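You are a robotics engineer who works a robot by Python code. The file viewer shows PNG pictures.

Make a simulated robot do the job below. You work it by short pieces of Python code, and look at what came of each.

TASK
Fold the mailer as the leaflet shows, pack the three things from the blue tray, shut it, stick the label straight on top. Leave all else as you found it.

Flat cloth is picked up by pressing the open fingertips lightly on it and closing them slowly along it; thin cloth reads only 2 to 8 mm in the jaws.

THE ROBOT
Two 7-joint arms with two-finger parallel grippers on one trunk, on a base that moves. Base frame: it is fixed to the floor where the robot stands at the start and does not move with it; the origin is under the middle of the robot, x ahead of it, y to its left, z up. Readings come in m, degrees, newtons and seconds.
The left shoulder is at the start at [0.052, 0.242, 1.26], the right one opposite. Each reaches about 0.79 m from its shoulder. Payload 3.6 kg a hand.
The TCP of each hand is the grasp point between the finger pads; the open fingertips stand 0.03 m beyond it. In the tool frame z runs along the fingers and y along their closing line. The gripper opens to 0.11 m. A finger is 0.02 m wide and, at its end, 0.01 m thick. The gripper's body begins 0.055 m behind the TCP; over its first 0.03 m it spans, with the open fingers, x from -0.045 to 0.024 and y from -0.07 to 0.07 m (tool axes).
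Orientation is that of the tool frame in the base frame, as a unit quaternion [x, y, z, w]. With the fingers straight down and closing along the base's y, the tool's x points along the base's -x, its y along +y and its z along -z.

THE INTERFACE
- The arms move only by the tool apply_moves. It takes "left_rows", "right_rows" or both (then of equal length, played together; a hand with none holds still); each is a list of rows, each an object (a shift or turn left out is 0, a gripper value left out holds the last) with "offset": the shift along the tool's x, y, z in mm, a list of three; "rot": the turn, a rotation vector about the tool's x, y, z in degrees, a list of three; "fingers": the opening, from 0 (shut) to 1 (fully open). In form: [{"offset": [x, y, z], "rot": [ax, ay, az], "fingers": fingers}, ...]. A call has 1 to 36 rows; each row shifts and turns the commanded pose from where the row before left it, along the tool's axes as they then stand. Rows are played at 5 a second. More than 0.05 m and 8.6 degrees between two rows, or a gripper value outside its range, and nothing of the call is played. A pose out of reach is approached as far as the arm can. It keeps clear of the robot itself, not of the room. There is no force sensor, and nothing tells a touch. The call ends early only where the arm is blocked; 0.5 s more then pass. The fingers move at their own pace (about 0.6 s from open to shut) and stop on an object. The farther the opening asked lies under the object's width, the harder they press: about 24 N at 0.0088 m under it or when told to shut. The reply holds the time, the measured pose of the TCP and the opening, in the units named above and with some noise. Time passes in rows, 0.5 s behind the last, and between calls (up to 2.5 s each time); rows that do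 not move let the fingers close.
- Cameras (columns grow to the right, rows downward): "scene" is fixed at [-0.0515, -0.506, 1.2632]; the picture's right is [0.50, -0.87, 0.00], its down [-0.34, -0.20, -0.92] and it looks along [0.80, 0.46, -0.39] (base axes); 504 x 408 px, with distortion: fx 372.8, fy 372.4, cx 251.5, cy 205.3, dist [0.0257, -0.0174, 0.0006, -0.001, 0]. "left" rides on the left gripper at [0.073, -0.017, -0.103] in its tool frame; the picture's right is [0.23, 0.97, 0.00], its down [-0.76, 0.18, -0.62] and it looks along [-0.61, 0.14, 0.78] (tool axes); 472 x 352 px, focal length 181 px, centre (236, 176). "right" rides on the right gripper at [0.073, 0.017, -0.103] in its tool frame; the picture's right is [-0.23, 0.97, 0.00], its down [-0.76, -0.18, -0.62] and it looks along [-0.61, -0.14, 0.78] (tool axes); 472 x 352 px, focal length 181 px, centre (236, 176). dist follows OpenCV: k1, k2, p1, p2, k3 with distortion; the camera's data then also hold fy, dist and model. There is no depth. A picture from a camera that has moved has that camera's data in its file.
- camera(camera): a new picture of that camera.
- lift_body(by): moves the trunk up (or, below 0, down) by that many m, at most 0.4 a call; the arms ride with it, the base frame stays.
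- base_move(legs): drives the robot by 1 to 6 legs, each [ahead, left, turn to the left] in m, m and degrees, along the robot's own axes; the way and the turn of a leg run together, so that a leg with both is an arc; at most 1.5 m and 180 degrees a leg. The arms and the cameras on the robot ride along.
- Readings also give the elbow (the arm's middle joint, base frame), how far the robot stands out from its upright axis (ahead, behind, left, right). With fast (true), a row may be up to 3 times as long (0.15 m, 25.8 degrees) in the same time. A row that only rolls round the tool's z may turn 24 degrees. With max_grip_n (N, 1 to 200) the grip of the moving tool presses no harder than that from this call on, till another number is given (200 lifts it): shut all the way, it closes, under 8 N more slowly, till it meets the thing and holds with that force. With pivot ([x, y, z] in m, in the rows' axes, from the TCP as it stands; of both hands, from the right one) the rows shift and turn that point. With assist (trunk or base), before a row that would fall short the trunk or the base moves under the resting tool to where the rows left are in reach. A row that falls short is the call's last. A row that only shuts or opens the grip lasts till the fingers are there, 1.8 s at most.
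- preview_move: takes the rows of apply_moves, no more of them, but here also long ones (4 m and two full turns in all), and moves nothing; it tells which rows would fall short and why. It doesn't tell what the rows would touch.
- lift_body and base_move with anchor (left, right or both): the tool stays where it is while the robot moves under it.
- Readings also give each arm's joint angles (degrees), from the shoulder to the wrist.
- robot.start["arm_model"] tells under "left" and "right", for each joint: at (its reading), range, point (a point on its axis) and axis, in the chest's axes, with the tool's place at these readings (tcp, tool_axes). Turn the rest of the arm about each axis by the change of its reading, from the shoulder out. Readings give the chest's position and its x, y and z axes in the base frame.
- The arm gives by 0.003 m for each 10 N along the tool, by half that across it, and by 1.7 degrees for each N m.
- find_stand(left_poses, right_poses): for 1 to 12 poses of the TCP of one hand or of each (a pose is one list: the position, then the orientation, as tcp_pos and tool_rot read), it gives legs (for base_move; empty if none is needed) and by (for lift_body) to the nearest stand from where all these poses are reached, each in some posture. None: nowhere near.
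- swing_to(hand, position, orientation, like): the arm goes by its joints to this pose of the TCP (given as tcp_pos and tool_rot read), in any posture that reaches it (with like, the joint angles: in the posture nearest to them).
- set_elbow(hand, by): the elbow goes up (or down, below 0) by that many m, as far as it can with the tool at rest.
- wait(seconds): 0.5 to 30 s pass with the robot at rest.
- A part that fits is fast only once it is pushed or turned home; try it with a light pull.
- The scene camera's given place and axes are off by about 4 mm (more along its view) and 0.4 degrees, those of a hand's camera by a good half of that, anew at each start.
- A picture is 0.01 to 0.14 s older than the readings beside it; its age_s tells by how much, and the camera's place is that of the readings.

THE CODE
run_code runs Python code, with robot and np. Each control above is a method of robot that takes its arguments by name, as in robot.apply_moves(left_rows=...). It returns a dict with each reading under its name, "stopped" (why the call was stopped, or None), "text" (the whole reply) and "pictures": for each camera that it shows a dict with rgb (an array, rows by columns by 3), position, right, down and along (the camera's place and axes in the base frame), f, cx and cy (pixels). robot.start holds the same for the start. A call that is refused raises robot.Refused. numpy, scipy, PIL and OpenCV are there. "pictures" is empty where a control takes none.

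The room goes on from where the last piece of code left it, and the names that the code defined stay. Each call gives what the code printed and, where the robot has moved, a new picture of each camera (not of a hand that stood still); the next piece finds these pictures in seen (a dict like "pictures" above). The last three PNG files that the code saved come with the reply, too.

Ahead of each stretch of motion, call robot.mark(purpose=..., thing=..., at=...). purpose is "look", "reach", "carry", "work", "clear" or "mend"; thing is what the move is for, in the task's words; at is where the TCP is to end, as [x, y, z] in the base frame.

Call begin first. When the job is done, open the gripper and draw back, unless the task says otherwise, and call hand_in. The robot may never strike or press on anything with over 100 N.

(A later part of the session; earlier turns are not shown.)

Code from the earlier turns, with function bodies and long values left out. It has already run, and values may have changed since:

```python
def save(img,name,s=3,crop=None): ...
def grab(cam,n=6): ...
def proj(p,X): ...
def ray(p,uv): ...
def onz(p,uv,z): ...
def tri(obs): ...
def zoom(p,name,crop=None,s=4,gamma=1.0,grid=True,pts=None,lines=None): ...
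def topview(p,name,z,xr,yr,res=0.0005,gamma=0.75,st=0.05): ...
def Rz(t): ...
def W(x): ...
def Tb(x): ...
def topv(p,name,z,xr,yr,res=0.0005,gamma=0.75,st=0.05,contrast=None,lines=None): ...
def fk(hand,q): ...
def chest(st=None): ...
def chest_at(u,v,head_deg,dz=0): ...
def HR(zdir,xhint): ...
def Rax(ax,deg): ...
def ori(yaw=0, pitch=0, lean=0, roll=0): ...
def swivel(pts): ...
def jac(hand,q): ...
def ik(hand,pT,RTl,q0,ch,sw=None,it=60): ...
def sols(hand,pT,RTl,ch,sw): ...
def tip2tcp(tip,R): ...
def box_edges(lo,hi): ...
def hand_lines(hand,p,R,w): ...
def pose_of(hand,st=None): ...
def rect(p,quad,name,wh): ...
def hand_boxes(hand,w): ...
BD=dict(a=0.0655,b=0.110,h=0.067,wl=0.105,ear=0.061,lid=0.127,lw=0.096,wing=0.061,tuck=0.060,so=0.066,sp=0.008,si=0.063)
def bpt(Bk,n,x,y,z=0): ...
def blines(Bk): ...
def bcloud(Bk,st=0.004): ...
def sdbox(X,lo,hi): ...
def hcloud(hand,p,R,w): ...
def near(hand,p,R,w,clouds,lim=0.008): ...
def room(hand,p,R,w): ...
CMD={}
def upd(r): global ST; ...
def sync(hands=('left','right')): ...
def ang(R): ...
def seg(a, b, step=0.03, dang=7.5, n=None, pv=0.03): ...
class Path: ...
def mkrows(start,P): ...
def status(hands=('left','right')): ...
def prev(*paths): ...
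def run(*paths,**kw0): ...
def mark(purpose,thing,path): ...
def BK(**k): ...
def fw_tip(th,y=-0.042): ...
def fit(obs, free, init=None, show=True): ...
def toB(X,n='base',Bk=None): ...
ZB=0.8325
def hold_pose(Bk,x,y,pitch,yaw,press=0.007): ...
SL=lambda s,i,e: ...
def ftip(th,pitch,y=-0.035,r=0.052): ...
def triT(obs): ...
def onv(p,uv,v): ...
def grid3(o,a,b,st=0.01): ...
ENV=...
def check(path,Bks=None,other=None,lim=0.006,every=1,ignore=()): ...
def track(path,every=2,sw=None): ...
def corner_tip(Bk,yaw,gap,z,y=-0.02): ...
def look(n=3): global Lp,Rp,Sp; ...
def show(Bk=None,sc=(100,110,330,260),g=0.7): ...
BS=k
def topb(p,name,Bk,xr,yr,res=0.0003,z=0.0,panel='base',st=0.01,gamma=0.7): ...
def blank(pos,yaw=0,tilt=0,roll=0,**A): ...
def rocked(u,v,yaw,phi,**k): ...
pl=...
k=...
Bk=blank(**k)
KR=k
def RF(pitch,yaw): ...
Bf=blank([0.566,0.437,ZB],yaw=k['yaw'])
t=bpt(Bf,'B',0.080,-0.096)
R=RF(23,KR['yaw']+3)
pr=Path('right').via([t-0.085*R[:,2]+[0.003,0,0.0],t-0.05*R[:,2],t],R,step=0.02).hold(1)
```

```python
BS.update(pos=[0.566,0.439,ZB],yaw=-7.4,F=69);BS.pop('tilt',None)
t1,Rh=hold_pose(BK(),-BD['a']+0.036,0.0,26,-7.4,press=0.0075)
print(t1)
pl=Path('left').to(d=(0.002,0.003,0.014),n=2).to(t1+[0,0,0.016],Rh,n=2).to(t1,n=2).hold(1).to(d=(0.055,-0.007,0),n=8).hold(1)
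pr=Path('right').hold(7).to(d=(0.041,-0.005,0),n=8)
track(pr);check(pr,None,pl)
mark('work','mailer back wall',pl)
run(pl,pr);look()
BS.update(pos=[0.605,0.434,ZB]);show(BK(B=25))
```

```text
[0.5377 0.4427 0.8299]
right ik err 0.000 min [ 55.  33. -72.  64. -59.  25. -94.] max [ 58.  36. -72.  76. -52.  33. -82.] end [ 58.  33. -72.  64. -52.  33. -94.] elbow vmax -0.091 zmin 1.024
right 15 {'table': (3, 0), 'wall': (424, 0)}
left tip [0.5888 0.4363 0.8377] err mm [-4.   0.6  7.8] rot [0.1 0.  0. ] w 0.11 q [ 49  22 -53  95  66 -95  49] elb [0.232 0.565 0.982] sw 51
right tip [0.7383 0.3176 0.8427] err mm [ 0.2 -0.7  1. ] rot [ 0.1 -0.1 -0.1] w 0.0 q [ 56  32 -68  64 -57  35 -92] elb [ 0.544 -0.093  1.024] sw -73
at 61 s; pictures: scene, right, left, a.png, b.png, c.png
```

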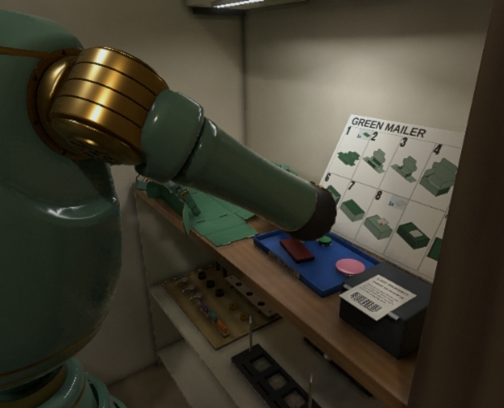

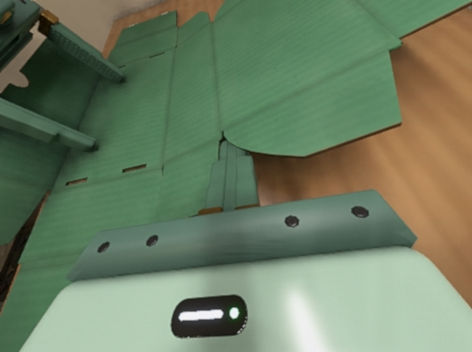

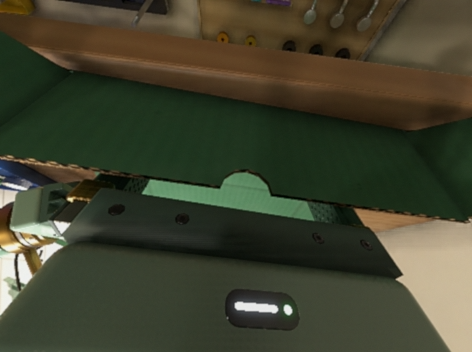

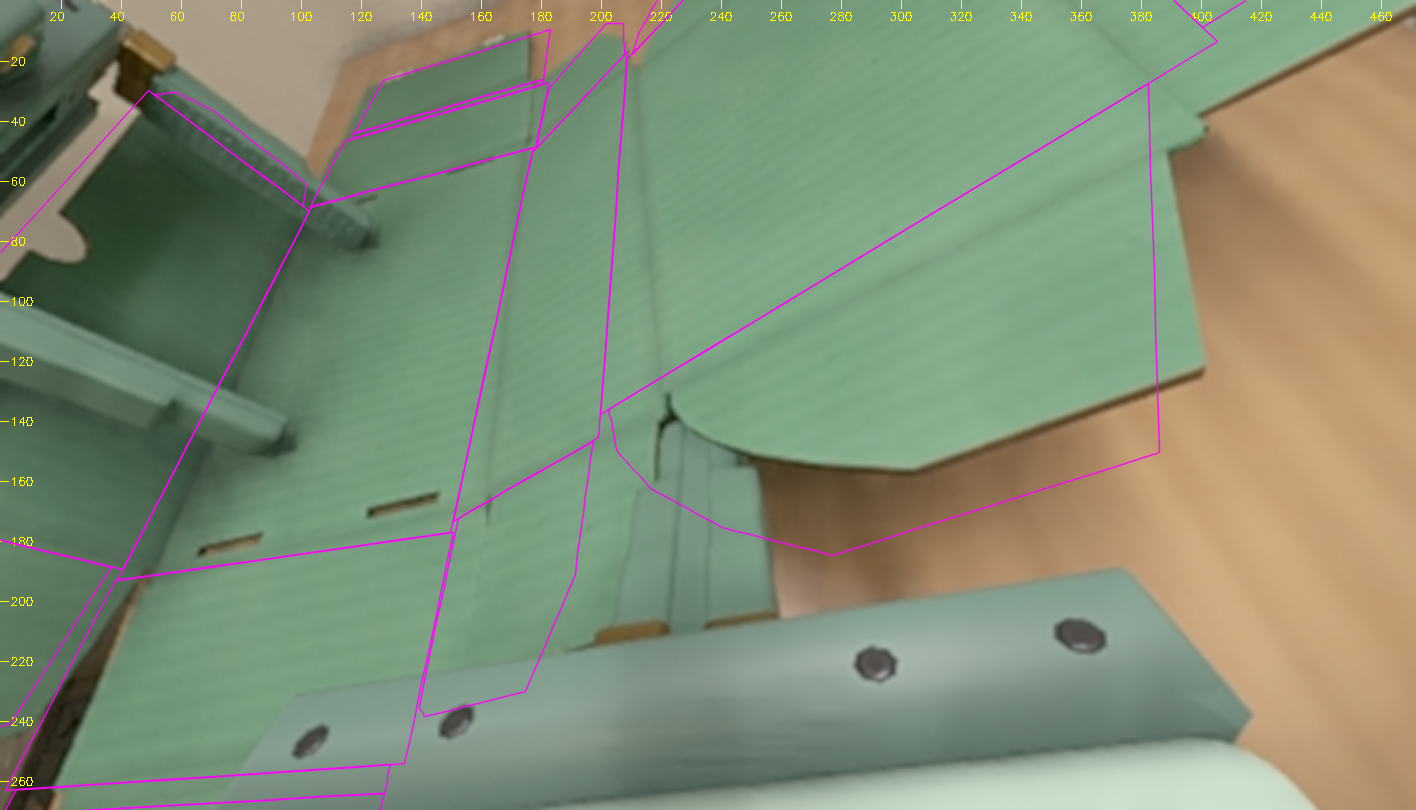

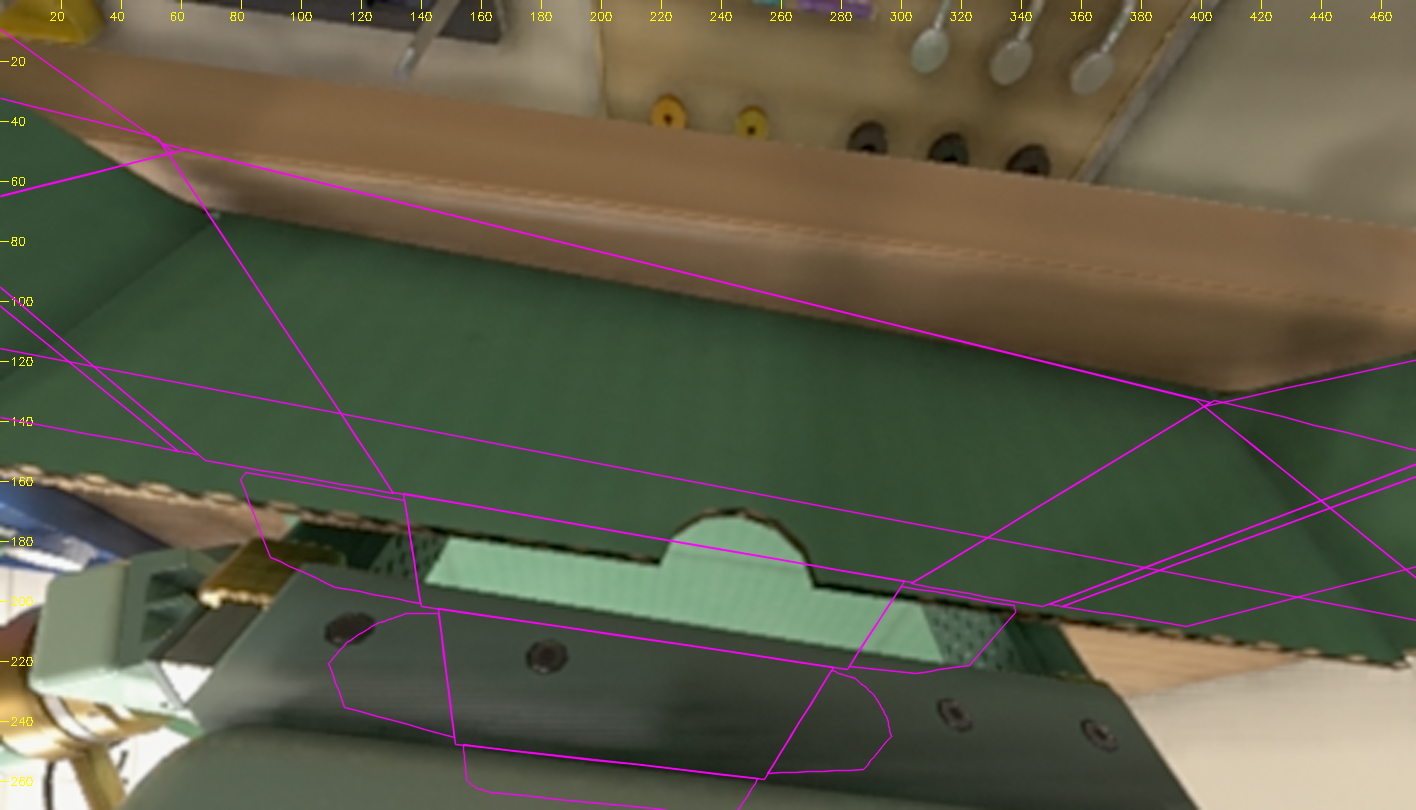

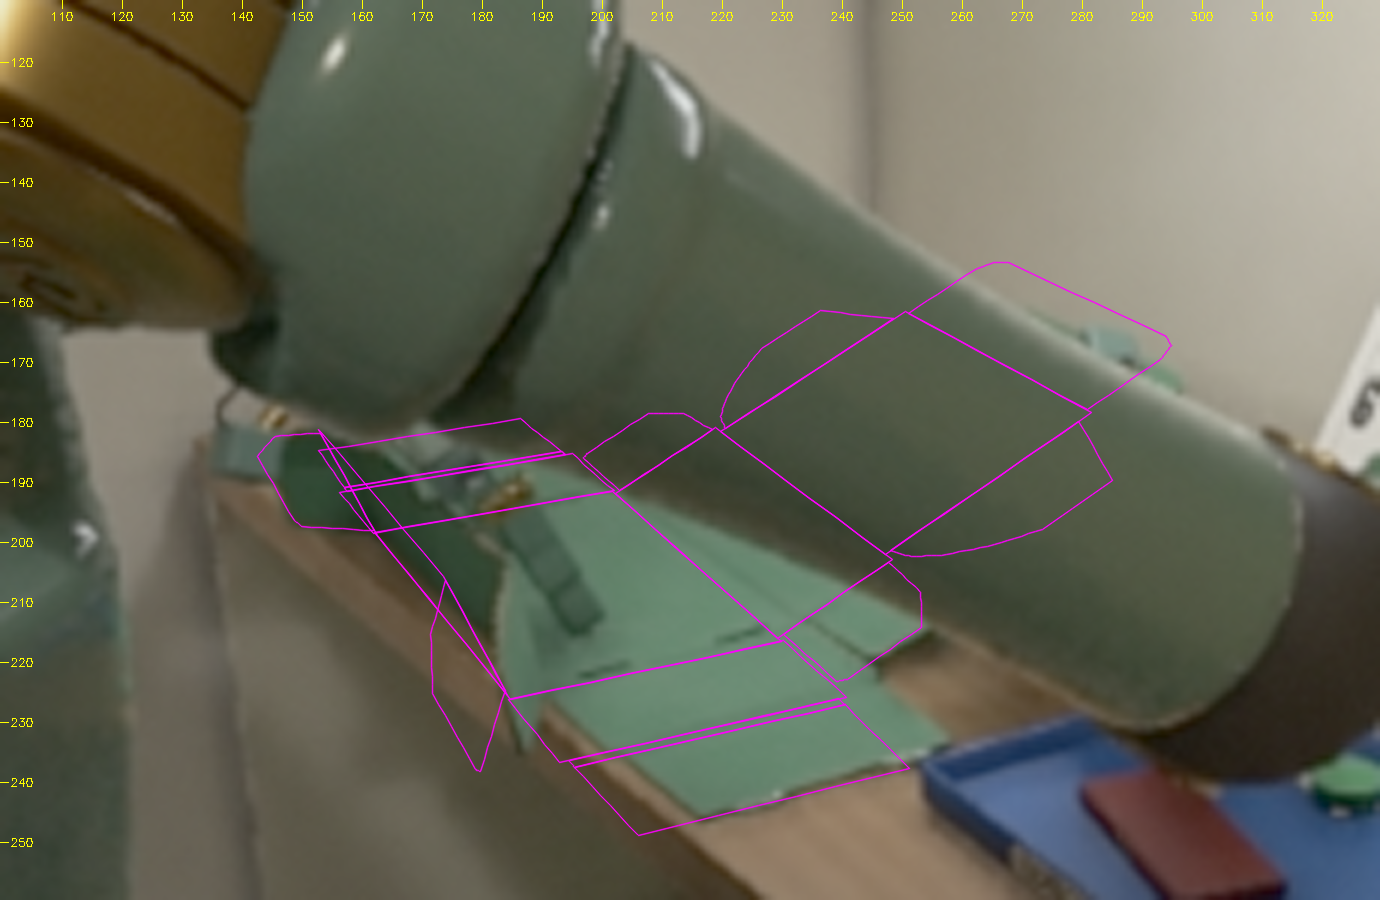

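```python
k=fit([(Rp,(66,184),*SL(-1,0,0)),(Rp,(87,178.5),*SL(-1,0,1)),(Rp,(122.5,170.5),*SL(-1,1,0)),(Rp,(145.5,165),*SL(-1,1,1)),(Rp,(399,38),'lid',BD['lid'],-0.095),(Rp,(400.5,122),'WR',0.058,-0.097*-1),(Rp,(305,155),'WR',0.058,0.056),(Rp,(222,131),'lid',0,-0.0975),(Rp,(211.5,21),'lid',0,0.0975),(Rp,(176,11),'IL',BD['si'],-0.059),
 (Lp,(72,70),'F',0,0.105,-0.003),(Lp,(219.5,187.5),'F',BD['h'],0.0115,0),(Lp,(271,195),'F',BD['h'],-0.0115,0),(Lp,(409,131),'F',0,-0.105,-0.003),(Sp,(216.5,245.5),'IR',BD['si'],-0.059),(Sp,(258,232.5),'IR',BD['si'],0.059)],['u','v','yaw','F','B','lid','WR'],dict(F=83,B=18,WR=15))
BS=k;show()
print('H',toB(pose_of('left')[0]+0.03*pose_of('left')[1][:,2]),'F',toB(pose_of('right')[0]+0.03*pose_of('right')[1][:,2],'B'))
print(near('right',*pose_of('right'),0,bcloud(BK()),0.01));print(near('left',*pose_of('left'),0.11,bcloud(BK()),0.01))
```

```text
{'u': np.float64(609.7), 'v': np.float64(437.8), 'yaw': np.float64(-3.2), 'F': np.float64(80.8), 'B': np.float64(15.4), 'lid': np.float64(2.1), 'WR': np.float64(9.3)} res [-1.4 -0.7 -0.7 -0.1  0.6 -0.2  1.5  0.  -1.5 -0.2  0.8 -0.5  2.5  0.4 -0.3 -1.2  0.3  2.7  0.8 -1.4  0.  -5.  -0.4  0.4  1.4  0.4 -2.7 -5.1 -1.9
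  0.9 -0.9  1.6]
H [-0.0208 -0.0027  0.0052] F [ 0.0708 -0.1128 -0.0089]
[('tipp', 'B', np.float64(8.7)), ('tipm', 'B', np.float64(4.2)), ('tipp', 'BR', np.float64(9.8)), ('tipm', 'BR', np.float64(-0.2)), ('finm', 'BR', np.float64(-3.9)), ('tipp', 'WR', np.float64(0.3)), ('finp', 'WR', np.float64(0.2)), ('tipm', 'WR', np.float64(0.8)), ('back', 'IR', np.float64(6.9))]
[('tipp', 'base', np.float64(1.1)), ('tipm', 'base', np.float64(1.2)), ('finm', 'F', np.float64(7.6)), ('body', 'F', np.float64(6.6))]
at 61 s; pictures: a.png, b.png, c.png
```

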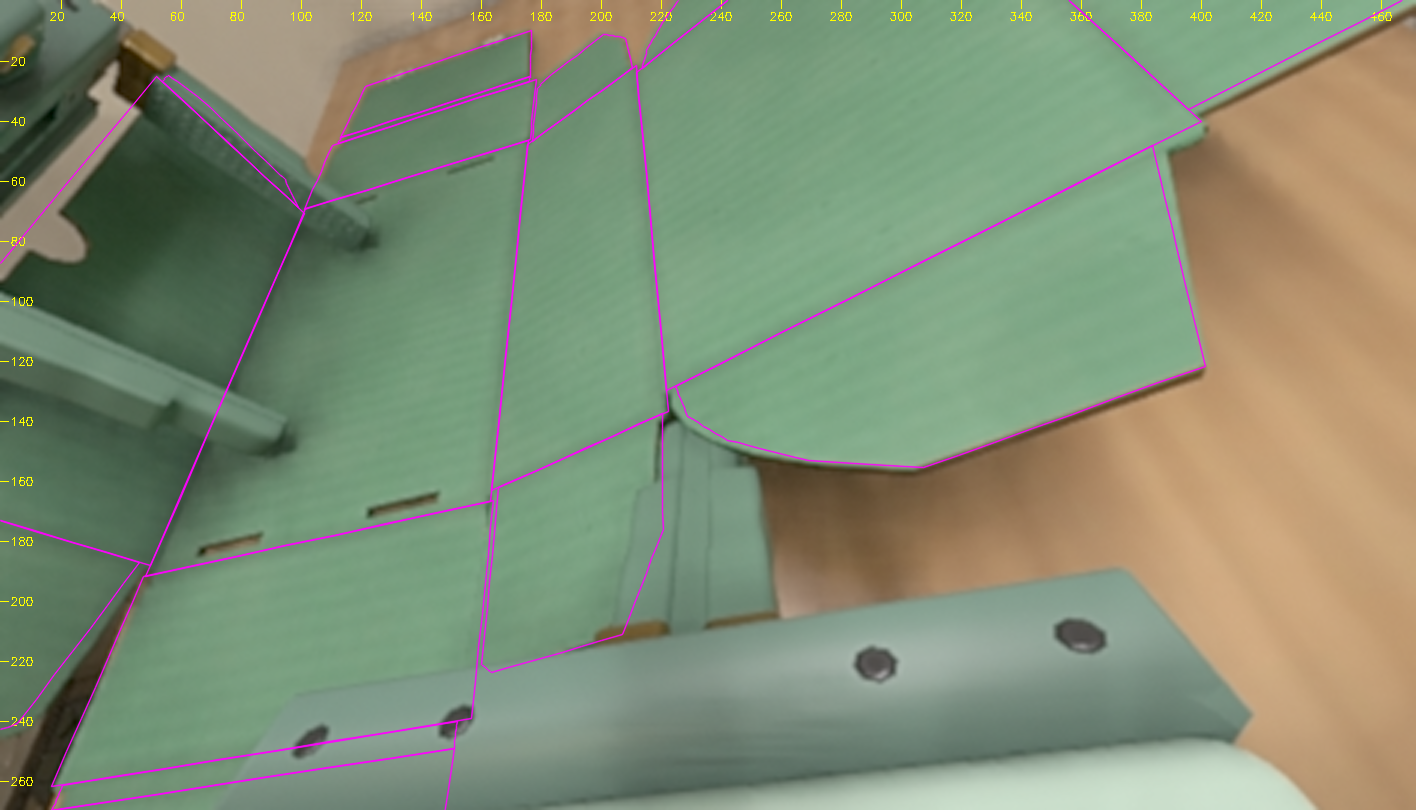

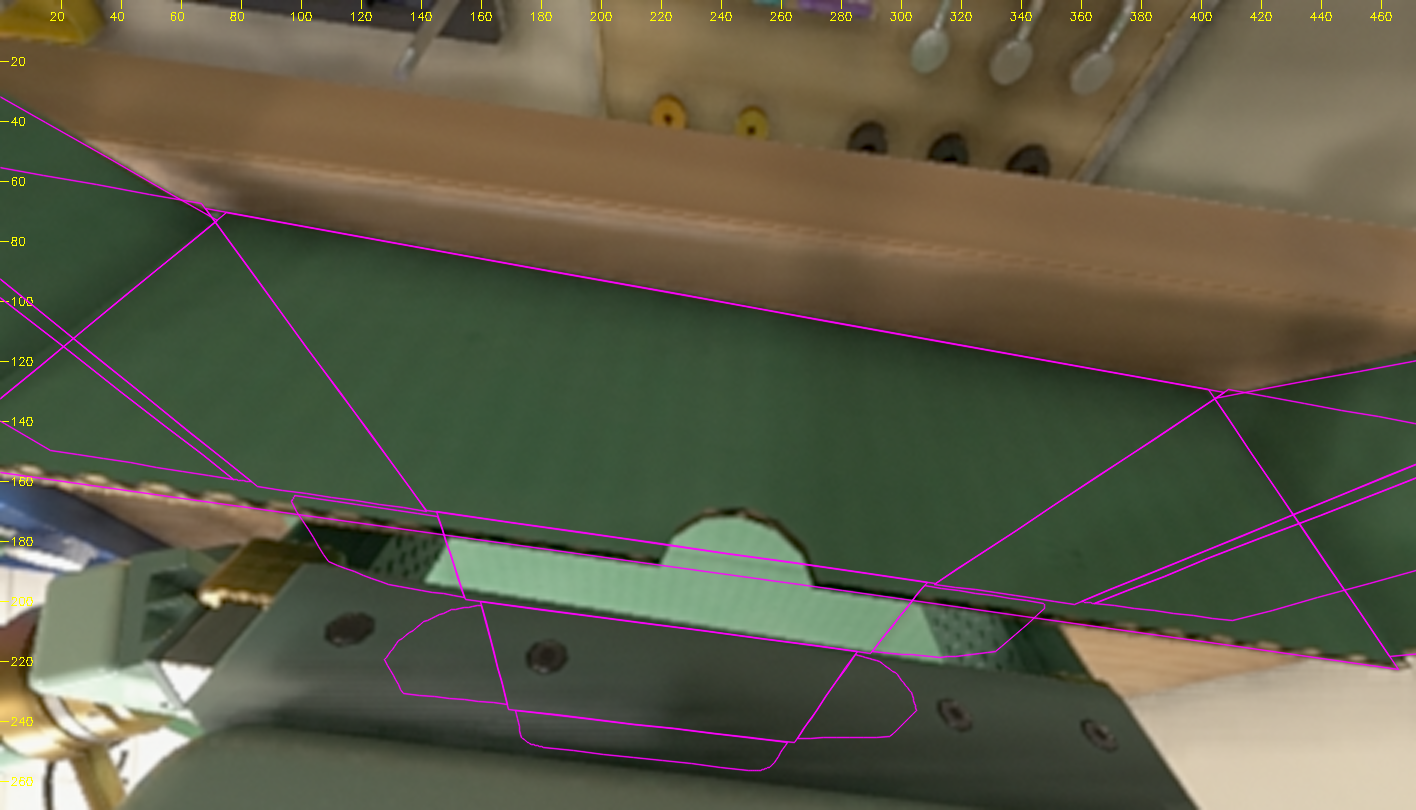

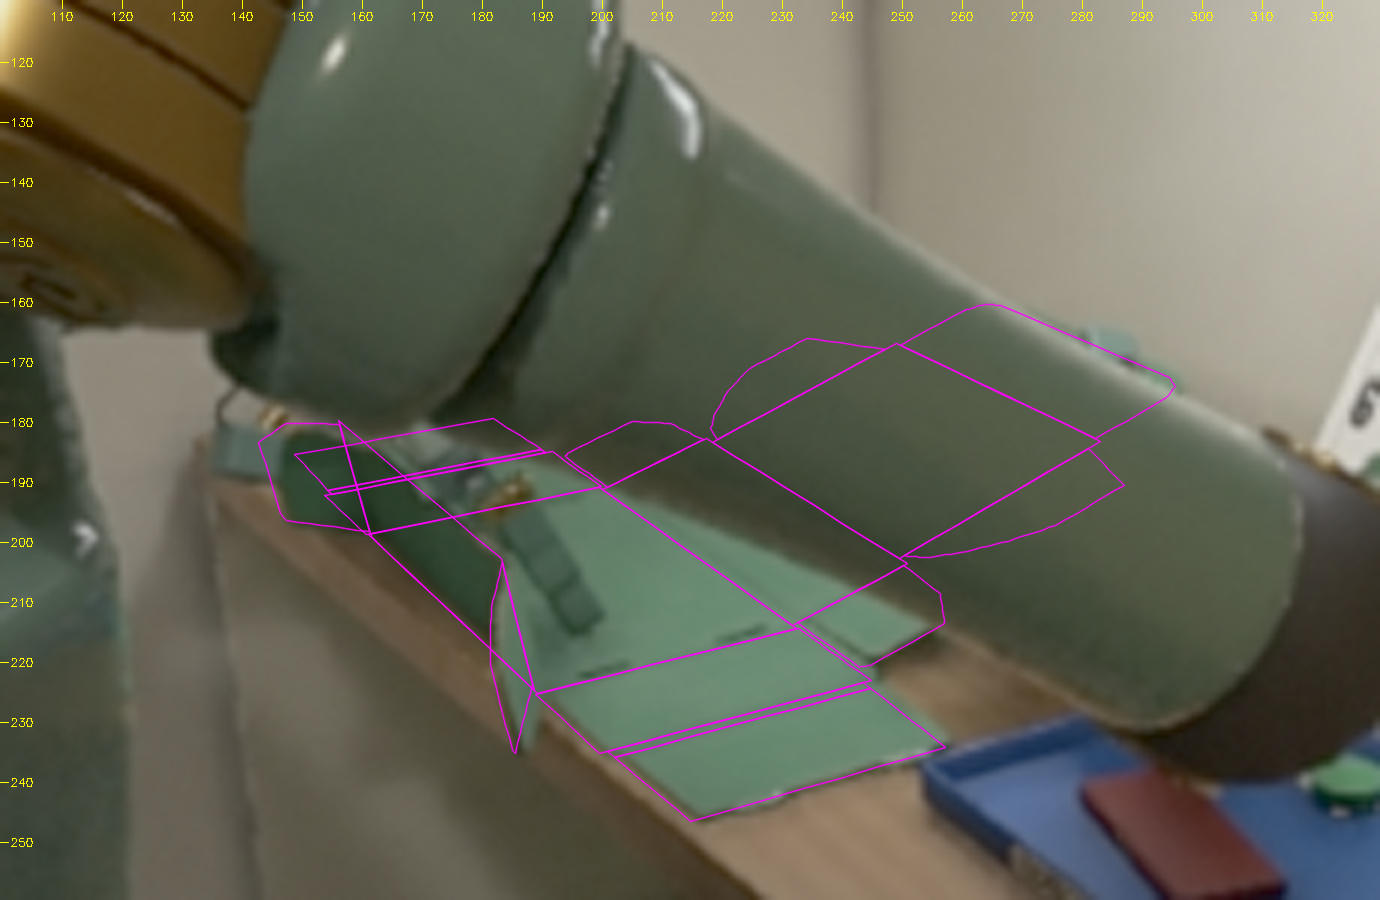

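```python
def touch(Bk,panel,x,y,R,w,finger=0,side=-1,gap=0.0):
    # fingertip (finger -1/+1, 0 = both shut) touching the panel's outer (side -1) or inner (+1) face near (x,y)
    Rp_,p,_=Bk[panel];n=-side*Rp_[:,2];C=p+Rp_@np.array([x,y,-0.003 if side<0 else 0.0])
    yc=finger*(w/2+0.005);hy=0.005 if finger else w/2+0.01
    h=abs(n@R[:,0])*0.0093+abs(n@R[:,1])*(hy-0.0005)+abs(n@R[:,2])*0.0047
    c=C-n*(h+gap)
    return c+R@np.array([0,-yc,0.005])      # tip point on the hand's axis
SB=[(22,.081,-.104,21,5,0),(30,.081,-.097,17,8,0),(41,.079,-.093,14,11,0),(52,.075,-.09,13,14,0.0),(62,.070,-.087,13,15,.018),(72,.064,-.083,15,15,.036),(81,.059,-.079,19,14,.054),(90,.055,-.076,24,13,.072),(99,.053,-.075,30,12,.09),
    (108,.052,-.075,36,10,.105),(116,.051,-.075,42,8,.11),(124,.05,-.075,48,6,.11),(131,.049,-.075,53,5,.11),(138,.048,-.075,58,4,.11),(144,.047,-.075,62,3,.11),(150,.046,-.075,65,2,.11),(155,.046,-.075,67,1,.11),(160,.046,-.075,68,0,.11)]
def Bback(th): return BK(B=th,lid=3 if th<108 else 3-(th-108)*1.0,WR=12,BR=-max(0,th-138)*3,BL=-max(0,th-138)*3)
def backpath(S):
    pr=Path('right')
    for th,r,y,p,g,w in S:
        R=RF(p,BS['yaw']+g);B=BK(B=th);pr.to(touch(B,'B',r,y,R,w,-1 if w>0 else 0),R,w,n=1)
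    return pr
pr=backpath(SB)
for s,P_ in zip(SB,pr.P):
    print(s[0],(P_[0]+0.03*P_[1][:,2]).round(3),[(a,b,float(c)) for a,b,c in near('right',*P_,{**bcloud(Bback(s[0])),**ENV,**{'o'+n:x for n,x in hcloud('left',*pose_of('left'),0.11).items()}},0.007)],[(a,b,float(c)) for a,b,c in near('left',*pose_of('left'),0.11,{n:x for n,x in bcloud(Bback(s[0])).items() if n in('B','lid','tuck')},0.005)])
track(pr);prev(pr)
```

```text
22 [0.749 0.33  0.846] [('tipm', 'lid', 5.1), ('tipp', 'WR', 7.0), ('finp', 'WR', 4.8), ('tipm', 'WR', 3.3), ('finm', 'WR', 1.7), ('back', 'leaflet', 4.5)] []
30 [0.746 0.338 0.857] [('tipm', 'lid', 3.2), ('tipm', 'WR', 3.3), ('finm', 'WR', 0.4)] []
41 [0.739 0.342 0.871] [('tipm', 'lid', 2.8), ('tipm', 'WR', 2.9), ('finm', 'WR', 1.2)] []
52 [0.727 0.346 0.88 ] [('tipm', 'lid', 2.9), ('tipm', 'WR', 3.4), ('finm', 'WR', 2.2)] []
62 [0.725 0.352 0.887] [('tipm', 'B', 6.6), ('tipm', 'lid', 2.8), ('tipm', 'WR', 5.0), ('finm', 'WR', 2.4)] []
72 [0.721 0.359 0.889] [('tipm', 'B', 3.8), ('finm', 'B', 4.6), ('finm', 'BR', 5.4), ('tipm', 'lid', 2.5), ('finm', 'lid', 4.6), ('tipm', 'WR', 6.2), ('finm', 'WR', 2.0)] []
81 [0.719 0.365 0.888] [('tipm', 'B', 2.4), ('finm', 'B', 2.9), ('finm', 'BR', 4.4), ('tipm', 'lid', 2.5), ('finm', 'lid', 1.5), ('finm', 'WR', 1.4), ('body', 'WR', 6.7)] []
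90 [0.719 0.369 0.885] [('tipm', 'B', 2.6), ('finm', 'B', 2.3), ('finm', 'BR', 4.5), ('tipm', 'lid', 3.7), ('finm', 'lid', 2.2), ('finm', 'WR', 3.0)] []
99 [0.719 0.371 0.884] [('tipm', 'B', 2.6), ('finm', 'B', 3.2), ('finm', 'BR', 4.5), ('tipm', 'lid', 5.3), ('finm', 'lid', 3.4), ('finm', 'WR', 4.8)] []
108 [0.72  0.37  0.882] [('tipm', 'B', 2.5), ('finm', 'B', 5.0), ('finm', 'BR', 6.4), ('finm', 'lid', 6.0)] []
116 [0.717 0.369 0.88 ] [('tipm', 'B', 2.7), ('finm', 'B', 6.6)] []
124 [0.711 0.367 0.877] [('tipm', 'B', 2.6)] []
131 [0.707 0.365 0.874] [('tipm', 'B', 2.3)] []
138 [0.702 0.364 0.87 ] [('tipm', 'B', 2.5)] []
144 [0.699 0.363 0.866] [('tipm', 'B', 2.7)] [('back', 'lid', 0.2)]
150 [0.696 0.362 0.862] [('tipm', 'B', 3.0)] [('back', 'lid', -4.7), ('back', 'tuck', 4.0)]
155 [0.693 0.361 0.858] [('tipm', 'B', 2.8)] [('back', 'lid', -8.3), ('back', 'tuck', -0.7), ('wrist', 'tuck', 4.4)]
160 [0.691 0.36  0.855] [('tipm', 'B', 2.7)] [('back', 'lid', -10.5), ('back', 'tuck', -4.7), ('wrist', 'tuck', 0.5)]
right ik err 0.000 min [  61.   16.  -74.   41. -130.   50. -122.] max [ 74.  26. -69.  67. -45.  79. -39.] end [  74.   16.  -74.   66. -130.   79.  -39.] elbow vmax 0.013 zmin 1.031
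right 18 every row is in reach
at 61 s; pictures: scene
```

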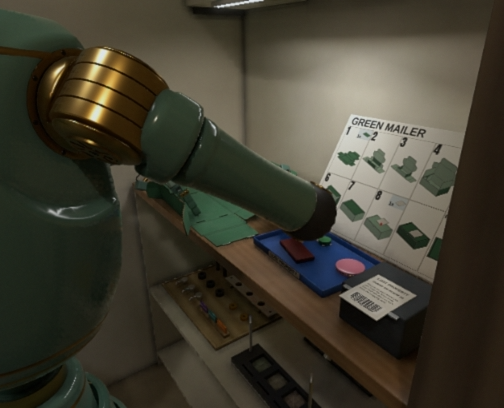

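```python
SB=[(23,.077,-.100,21,1,0),(31,.079,-.096,18,5,0),(41,.078,-.093,15,10,0),(52,.075,-.09,14,14,0.0),(62,.070,-.087,14,17,.016),(72,.064,-.083,16,18,.032),(81,.059,-.079,20,18,.05),(90,.055,-.076,25,17,.068),(99,.053,-.075,31,15,.086)]
pr=backpath(SB).hold(1);check(pr,None,lim=0.02);track(pr)
mark('work','mailer back wall',pr)
run(pr);status(['left']);look();show(BK(B=99,lid=3,WR=12))
```

```text
right 10 {('back', 'leaflet'): (13.2, 1), 'table': (4, 0), 'wall': (363, 8)}
right ik err 0.000 min [  59.   20.  -72.   38.  -72.   40. -123.] max [ 69.  28. -69.  56. -45.  69. -91.] end [ 69.  22. -72.  53. -72.  57. -91.] elbow vmax -0.013 zmin 1.026
right tip [0.7169 0.3716 0.8868] err mm [ 0.6 -1.7  3.2] rot [-0.  -0.3 -0.1] w 0.0858 q [ 71  23 -76  54 -67  54 -92] elb [ 0.571 -0.023  1.07 ] sw -77
left tip [0.5906 0.4372 0.8374] err mm [-2.1  1.5  7.5] rot [-0.  -0.4  0.2] w 0.109 q [ 49  22 -53  95  65 -94  48] elb [0.234 0.562 0.984] sw 50
at 63 s; pictures: scene, right, a.png, b.png, c.png
```

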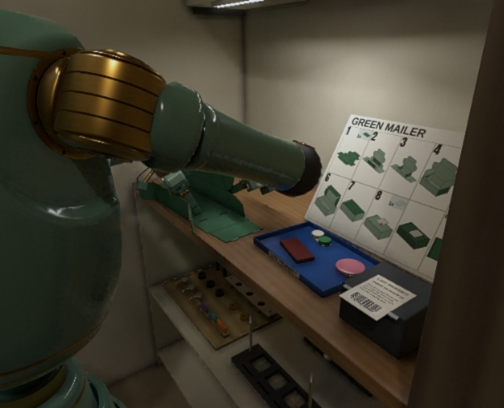

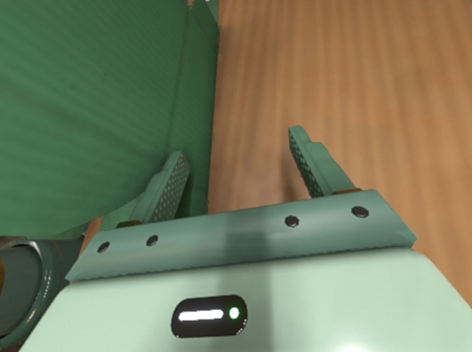

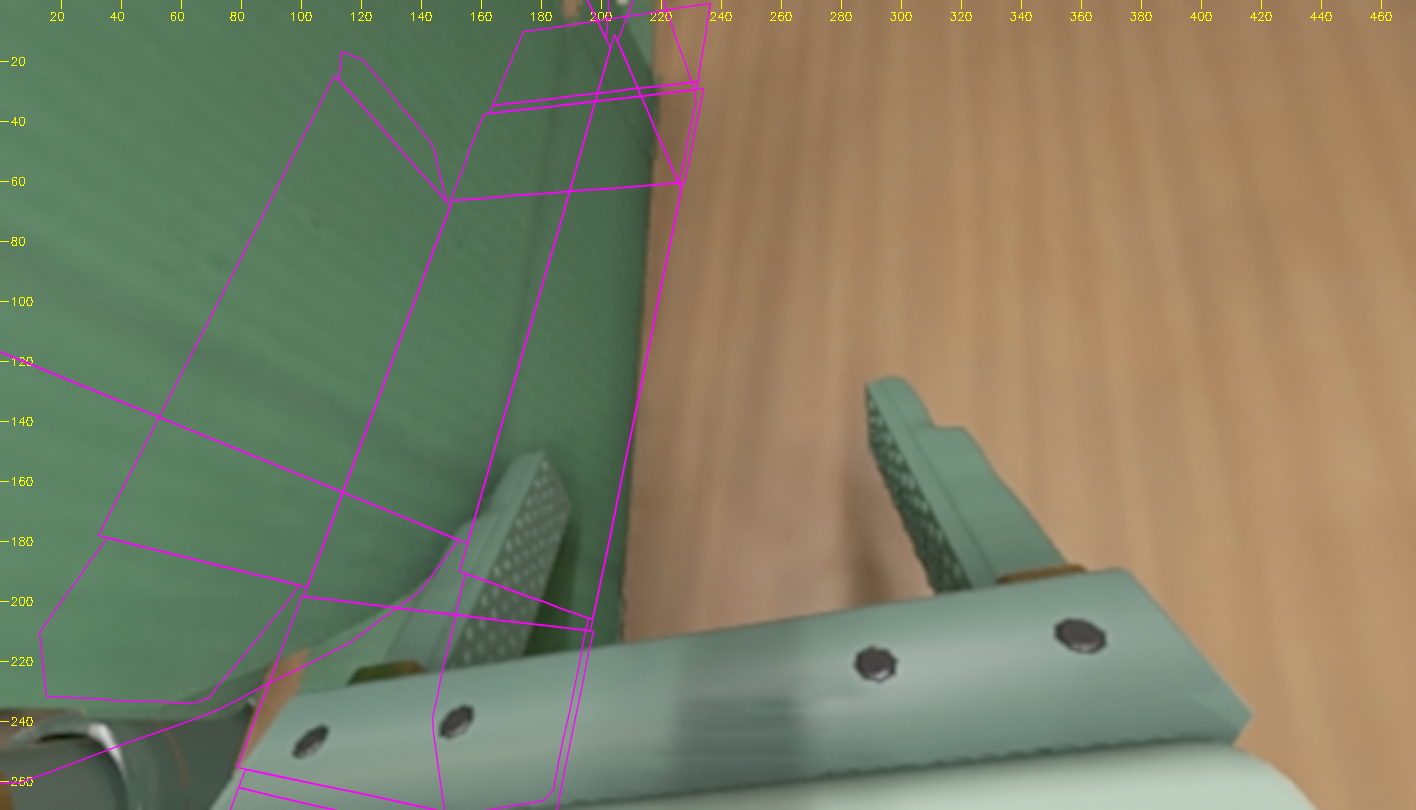

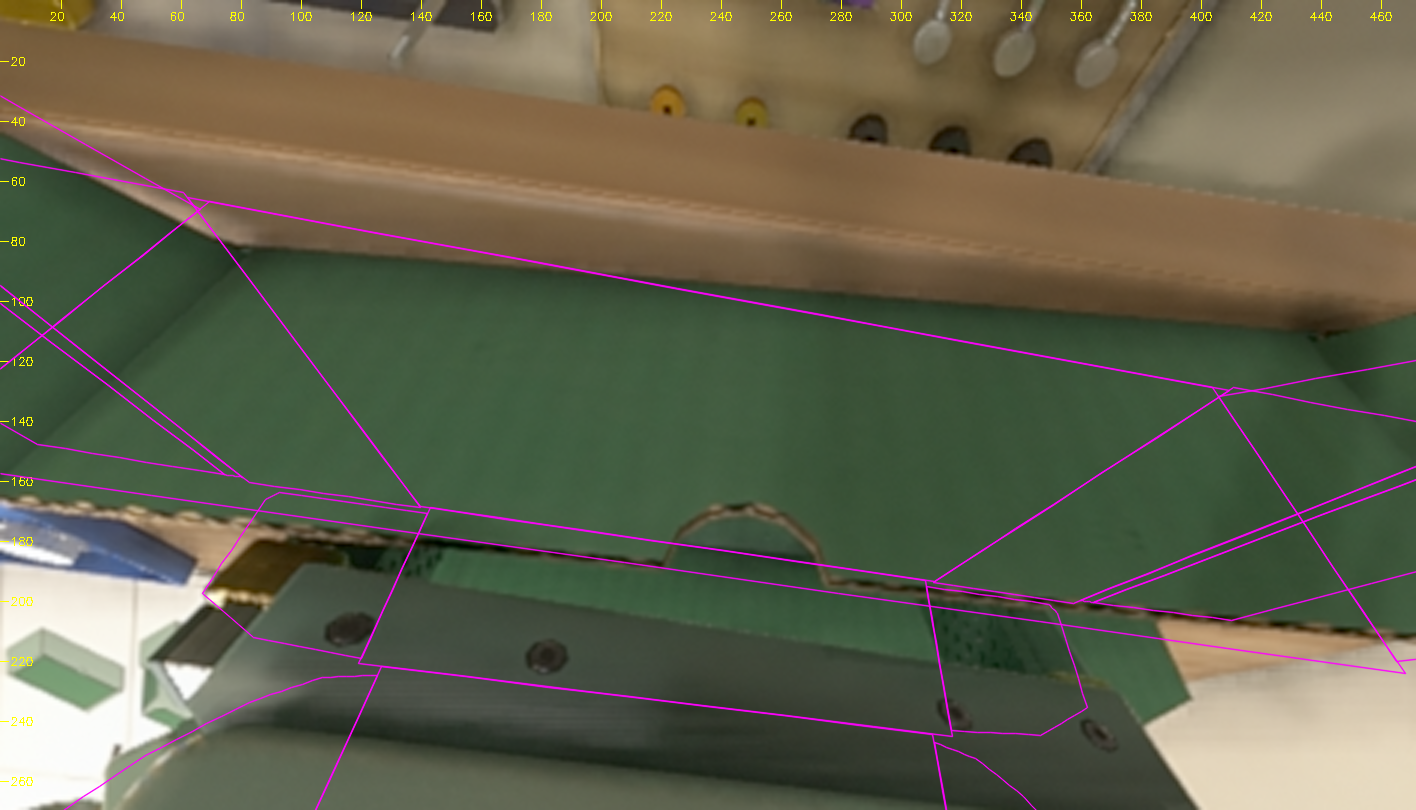

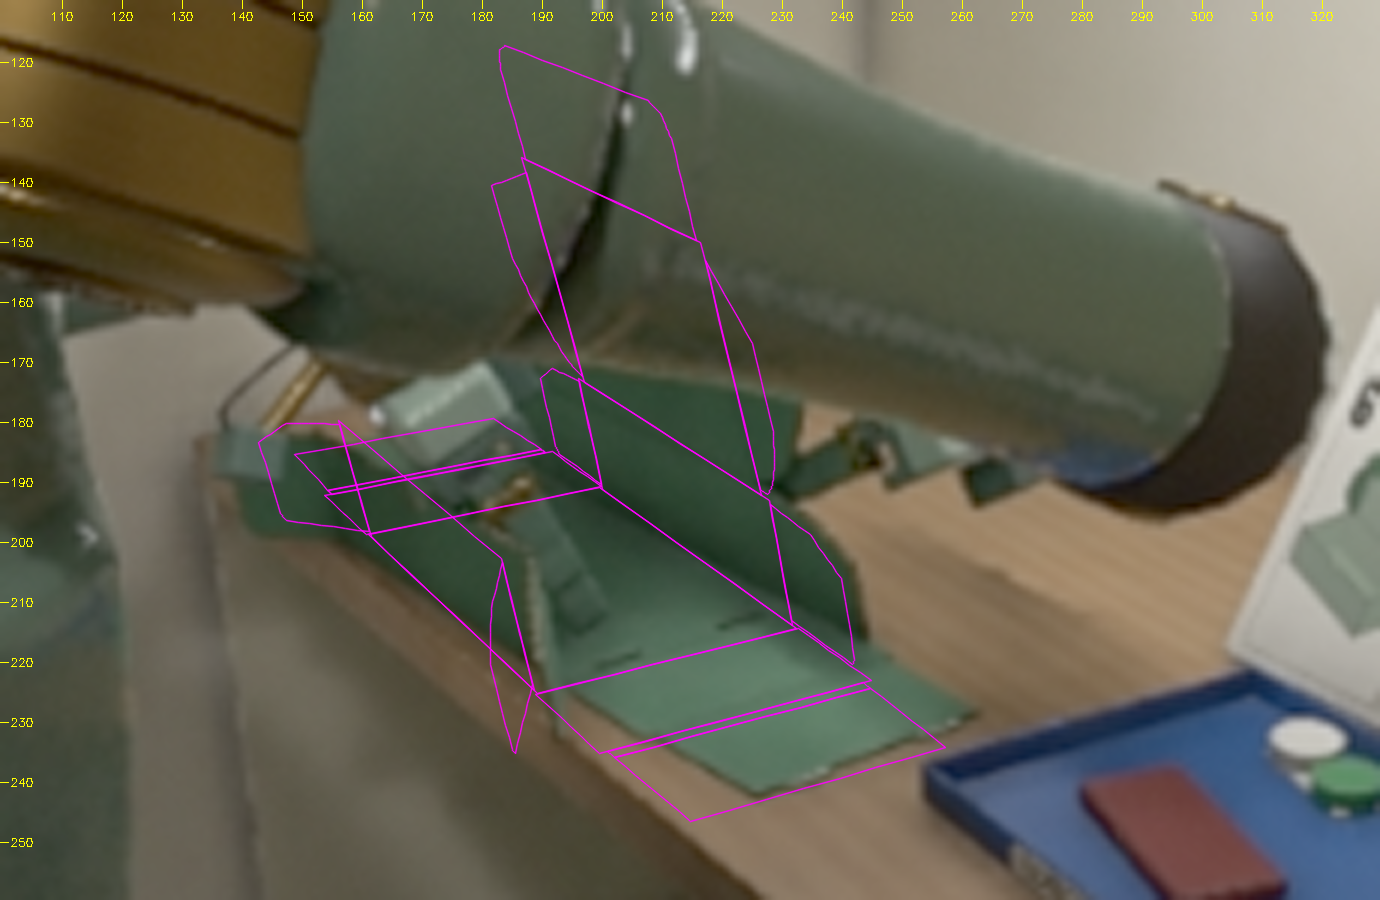

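```python
k=fit([(Lp,(80,82),'F',0,0.105,-0.003),(Lp,(221,188),'F',BD['h'],0.0115,0),(Lp,(275,194),'F',BD['h'],-0.0115,0),(Lp,(438,111),'F',0,-0.105,-0.003),(Sp,(226.5,242),'IR',BD['si'],-0.059),(Sp,(262.5,228.5),'IR',BD['si'],0.059),(Sp,(199,221),*SL(-1,0,0)),(Sp,(206,219),*SL(-1,0,1)),
 (Rp,(217,52),'B',0,0.105,-0.003),(Rp,(207,207),'B',0,-0.105,-0.003),(Rp,(188,8),'B',BD['h'],0.1,-0.003),(Rp,(165,165),'B',BD['h'],-0.09,-0.003),(Lp,(397,233),'BL',BD['ear'],-0.048),(Sp,(242.5,204),'BR',BD['ear'],0.048)],['u','v','yaw','F','B'],dict(yaw=3,B=95,lid=5))
BS=k;show()
print('H',toB(pose_of('left')[0]+0.03*pose_of('left')[1][:,2]))
p,R=pose_of('right');print('F',toB(p+R@[0,-0.048,0.025],'B'))
print(near('left',*pose_of('left'),0.11,bcloud(BK()),0.01))
```

```text
{'u': np.float64(606.8), 'v': np.float64(447.8), 'yaw': np.float64(3.8), 'F': np.float64(81.7), 'B': np.float64(107.2)} res [  1.7  -4.   -2.5   0.4   0.2   0.   -1.8  -3.8  -2.6   0.7  -0.8   0.2  -2.1   0.2  -0.8  -0.4   2.3   2.    3.1 -16.7   0.9   1.4   0.  -10.8
   0.1  -0.9  -2.9  -0.5]
H [-0.0168 -0.0095  0.0049]
F [ 0.056  -0.0941 -0.0104]
[('tipp', 'base', np.float64(0.9)), ('tipm', 'base', np.float64(0.5)), ('finm', 'F', np.float64(2.7)), ('body', 'F', np.float64(5.6))]
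at 63 s; pictures: a.png, b.png, c.png
```

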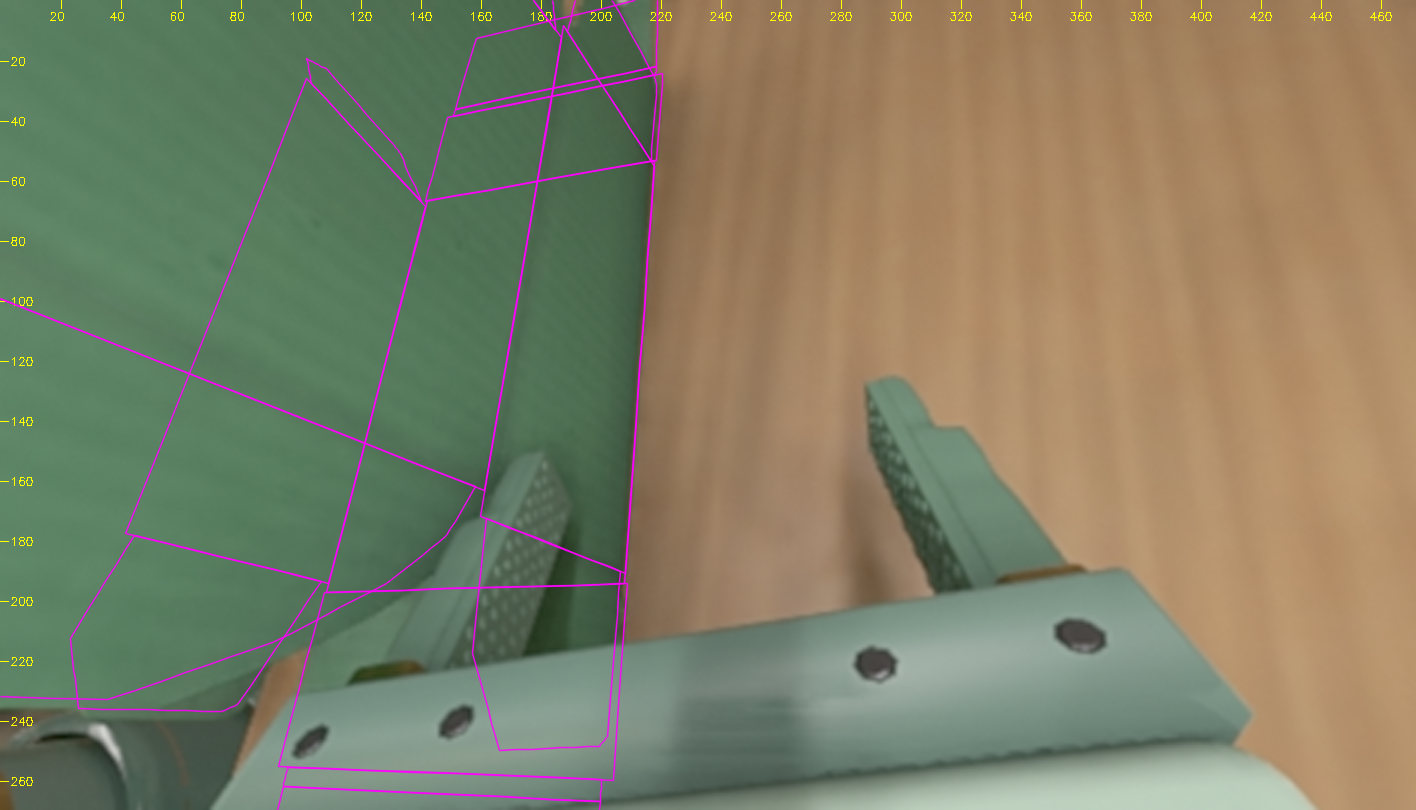

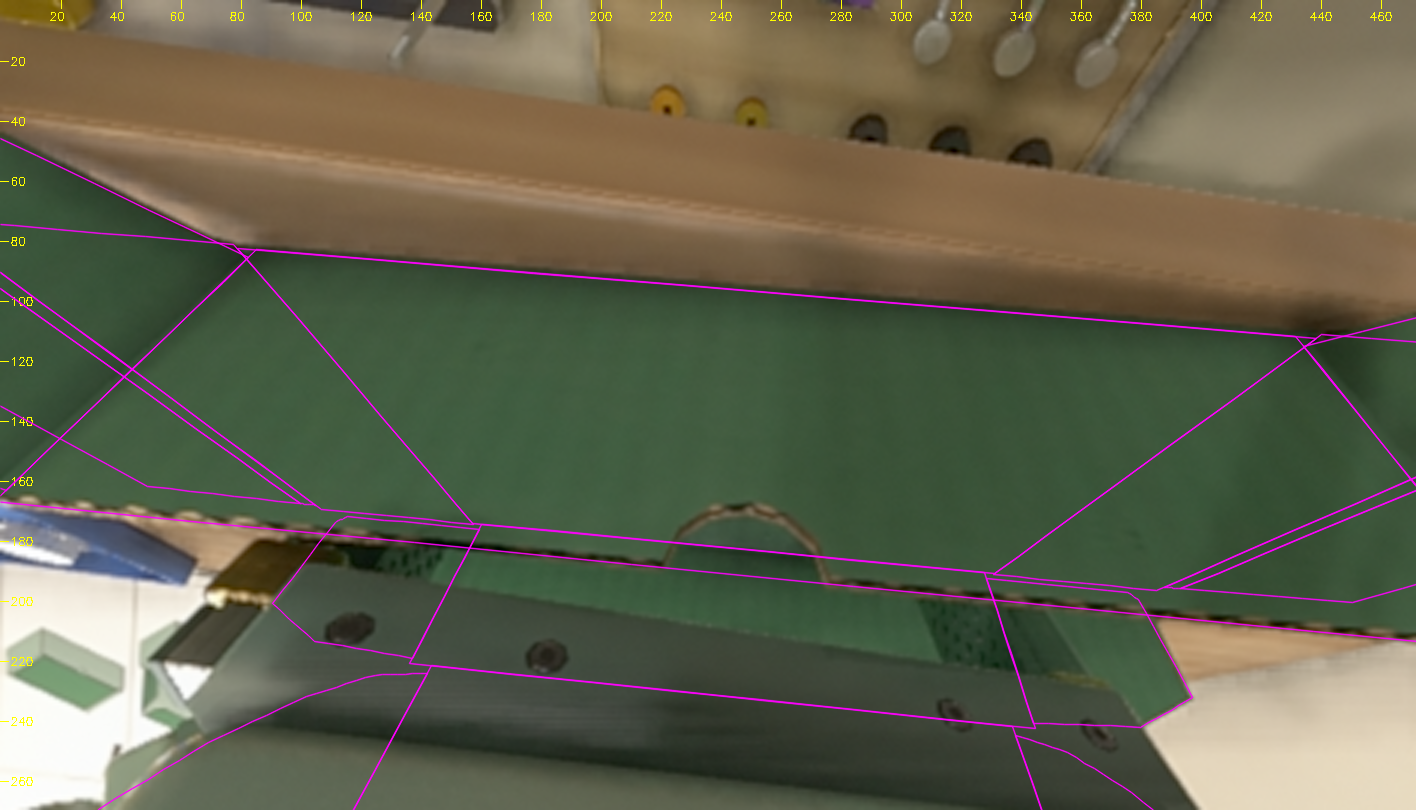

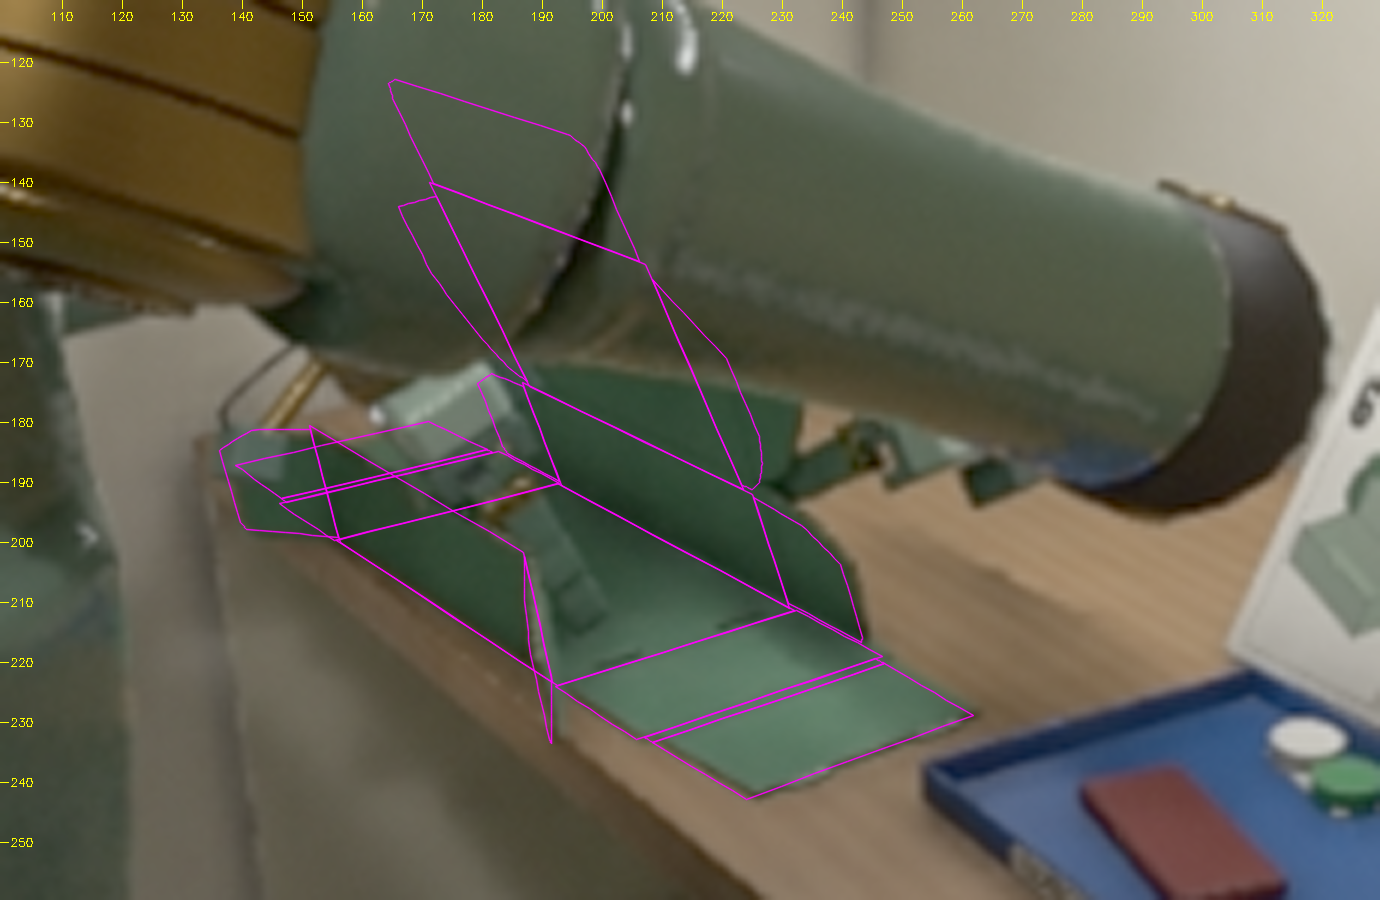

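```python
SB2=[(112,.054,-.092,37,8,.098),(119,.054,-.092,44,7,.11),(126,.054,-.092,51,6,.11),(133,.053,-.092,57,5,.11),(139,.053,-.092,63,4,.11),(145,.052,-.092,68,4,.11),(150,.052,-.092,71,4,.11),(155,.051,-.092,72,4,.11),(159,.051,-.092,72,4,.11)]
pr=backpath(SB2).hold(1)
print(pr.P[0][0]-CMD['right'][0])
for s,P_ in zip(SB2,pr.P):
    print(s[0],(P_[0]+0.03*P_[1][:,2]).round(3),[(a,b,float(c)) for a,b,c in near('right',*P_,{**bcloud(Bback(s[0])),**ENV},0.007)],near('right',*P_,hcloud('left',*pose_of('left'),0.11),0.025))
track(pr);prev(pr)
mark('work','mailer back wall',pr)
run(pr);status(['left']);look();show(BK(B=154,lid=-45,WR=12,BR=-45,BL=-45))
```

```text
[0.0024 0.0029 0.0025]
112 [0.719 0.374 0.884] [('tipm', 'B', 2.9), ('tipm', 'BR', 6.1), ('finm', 'BR', 5.2)] []
119 [0.719 0.374 0.882] [('tipm', 'B', 2.7), ('tipm', 'BR', 6.5)] []
126 [0.714 0.372 0.879] [('tipm', 'B', 2.3), ('tipm', 'BR', 6.7)] []
133 [0.709 0.37  0.875] [('tipm', 'B', 2.7), ('tipm', 'BR', 6.6)] []
139 [0.704 0.368 0.872] [('tipm', 'B', 2.9), ('tipm', 'BR', 6.3)] []
145 [0.701 0.368 0.867] [('tipm', 'B', 2.9), ('tipm', 'BR', 5.7)] []
150 [0.697 0.367 0.864] [('tipm', 'B', 2.5), ('tipm', 'BR', 5.4)] []
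155 [0.695 0.367 0.86 ] [('tipm', 'B', 2.5), ('tipm', 'BR', 5.3)] []
159 [0.693 0.367 0.857] [('tipm', 'B', 2.5), ('tipm', 'BR', 5.3)] []
right ik err 0.000 min [  73.   11.  -79.   53. -124.   57.  -85.] max [ 79.  22. -77.  58. -76.  82. -56.] end [  78.   11.  -79.   55. -124.   82.  -56.] elbow vmax 0.045 zmin 1.080
right 10 every row is in reach
right tip [0.6977 0.3676 0.8671] err mm [ 4.7  0.6 10.6] rot [ 0.9  0.4 -0.5] w 0.1074 q [  93   11 -108   55  -90   65  -51] elb [0.579 0.053 1.158] sw -107
left tip [0.5911 0.4372 0.8376] err mm [-1.6  1.6  7.7] rot [-0.2 -0.7 -0.5] w 0.1093 q [ 49  22 -53  96  65 -94  48] elb [0.231 0.564 0.988] sw 50
at 65 s; pictures: scene, right, a.png, b.png, c.png
```

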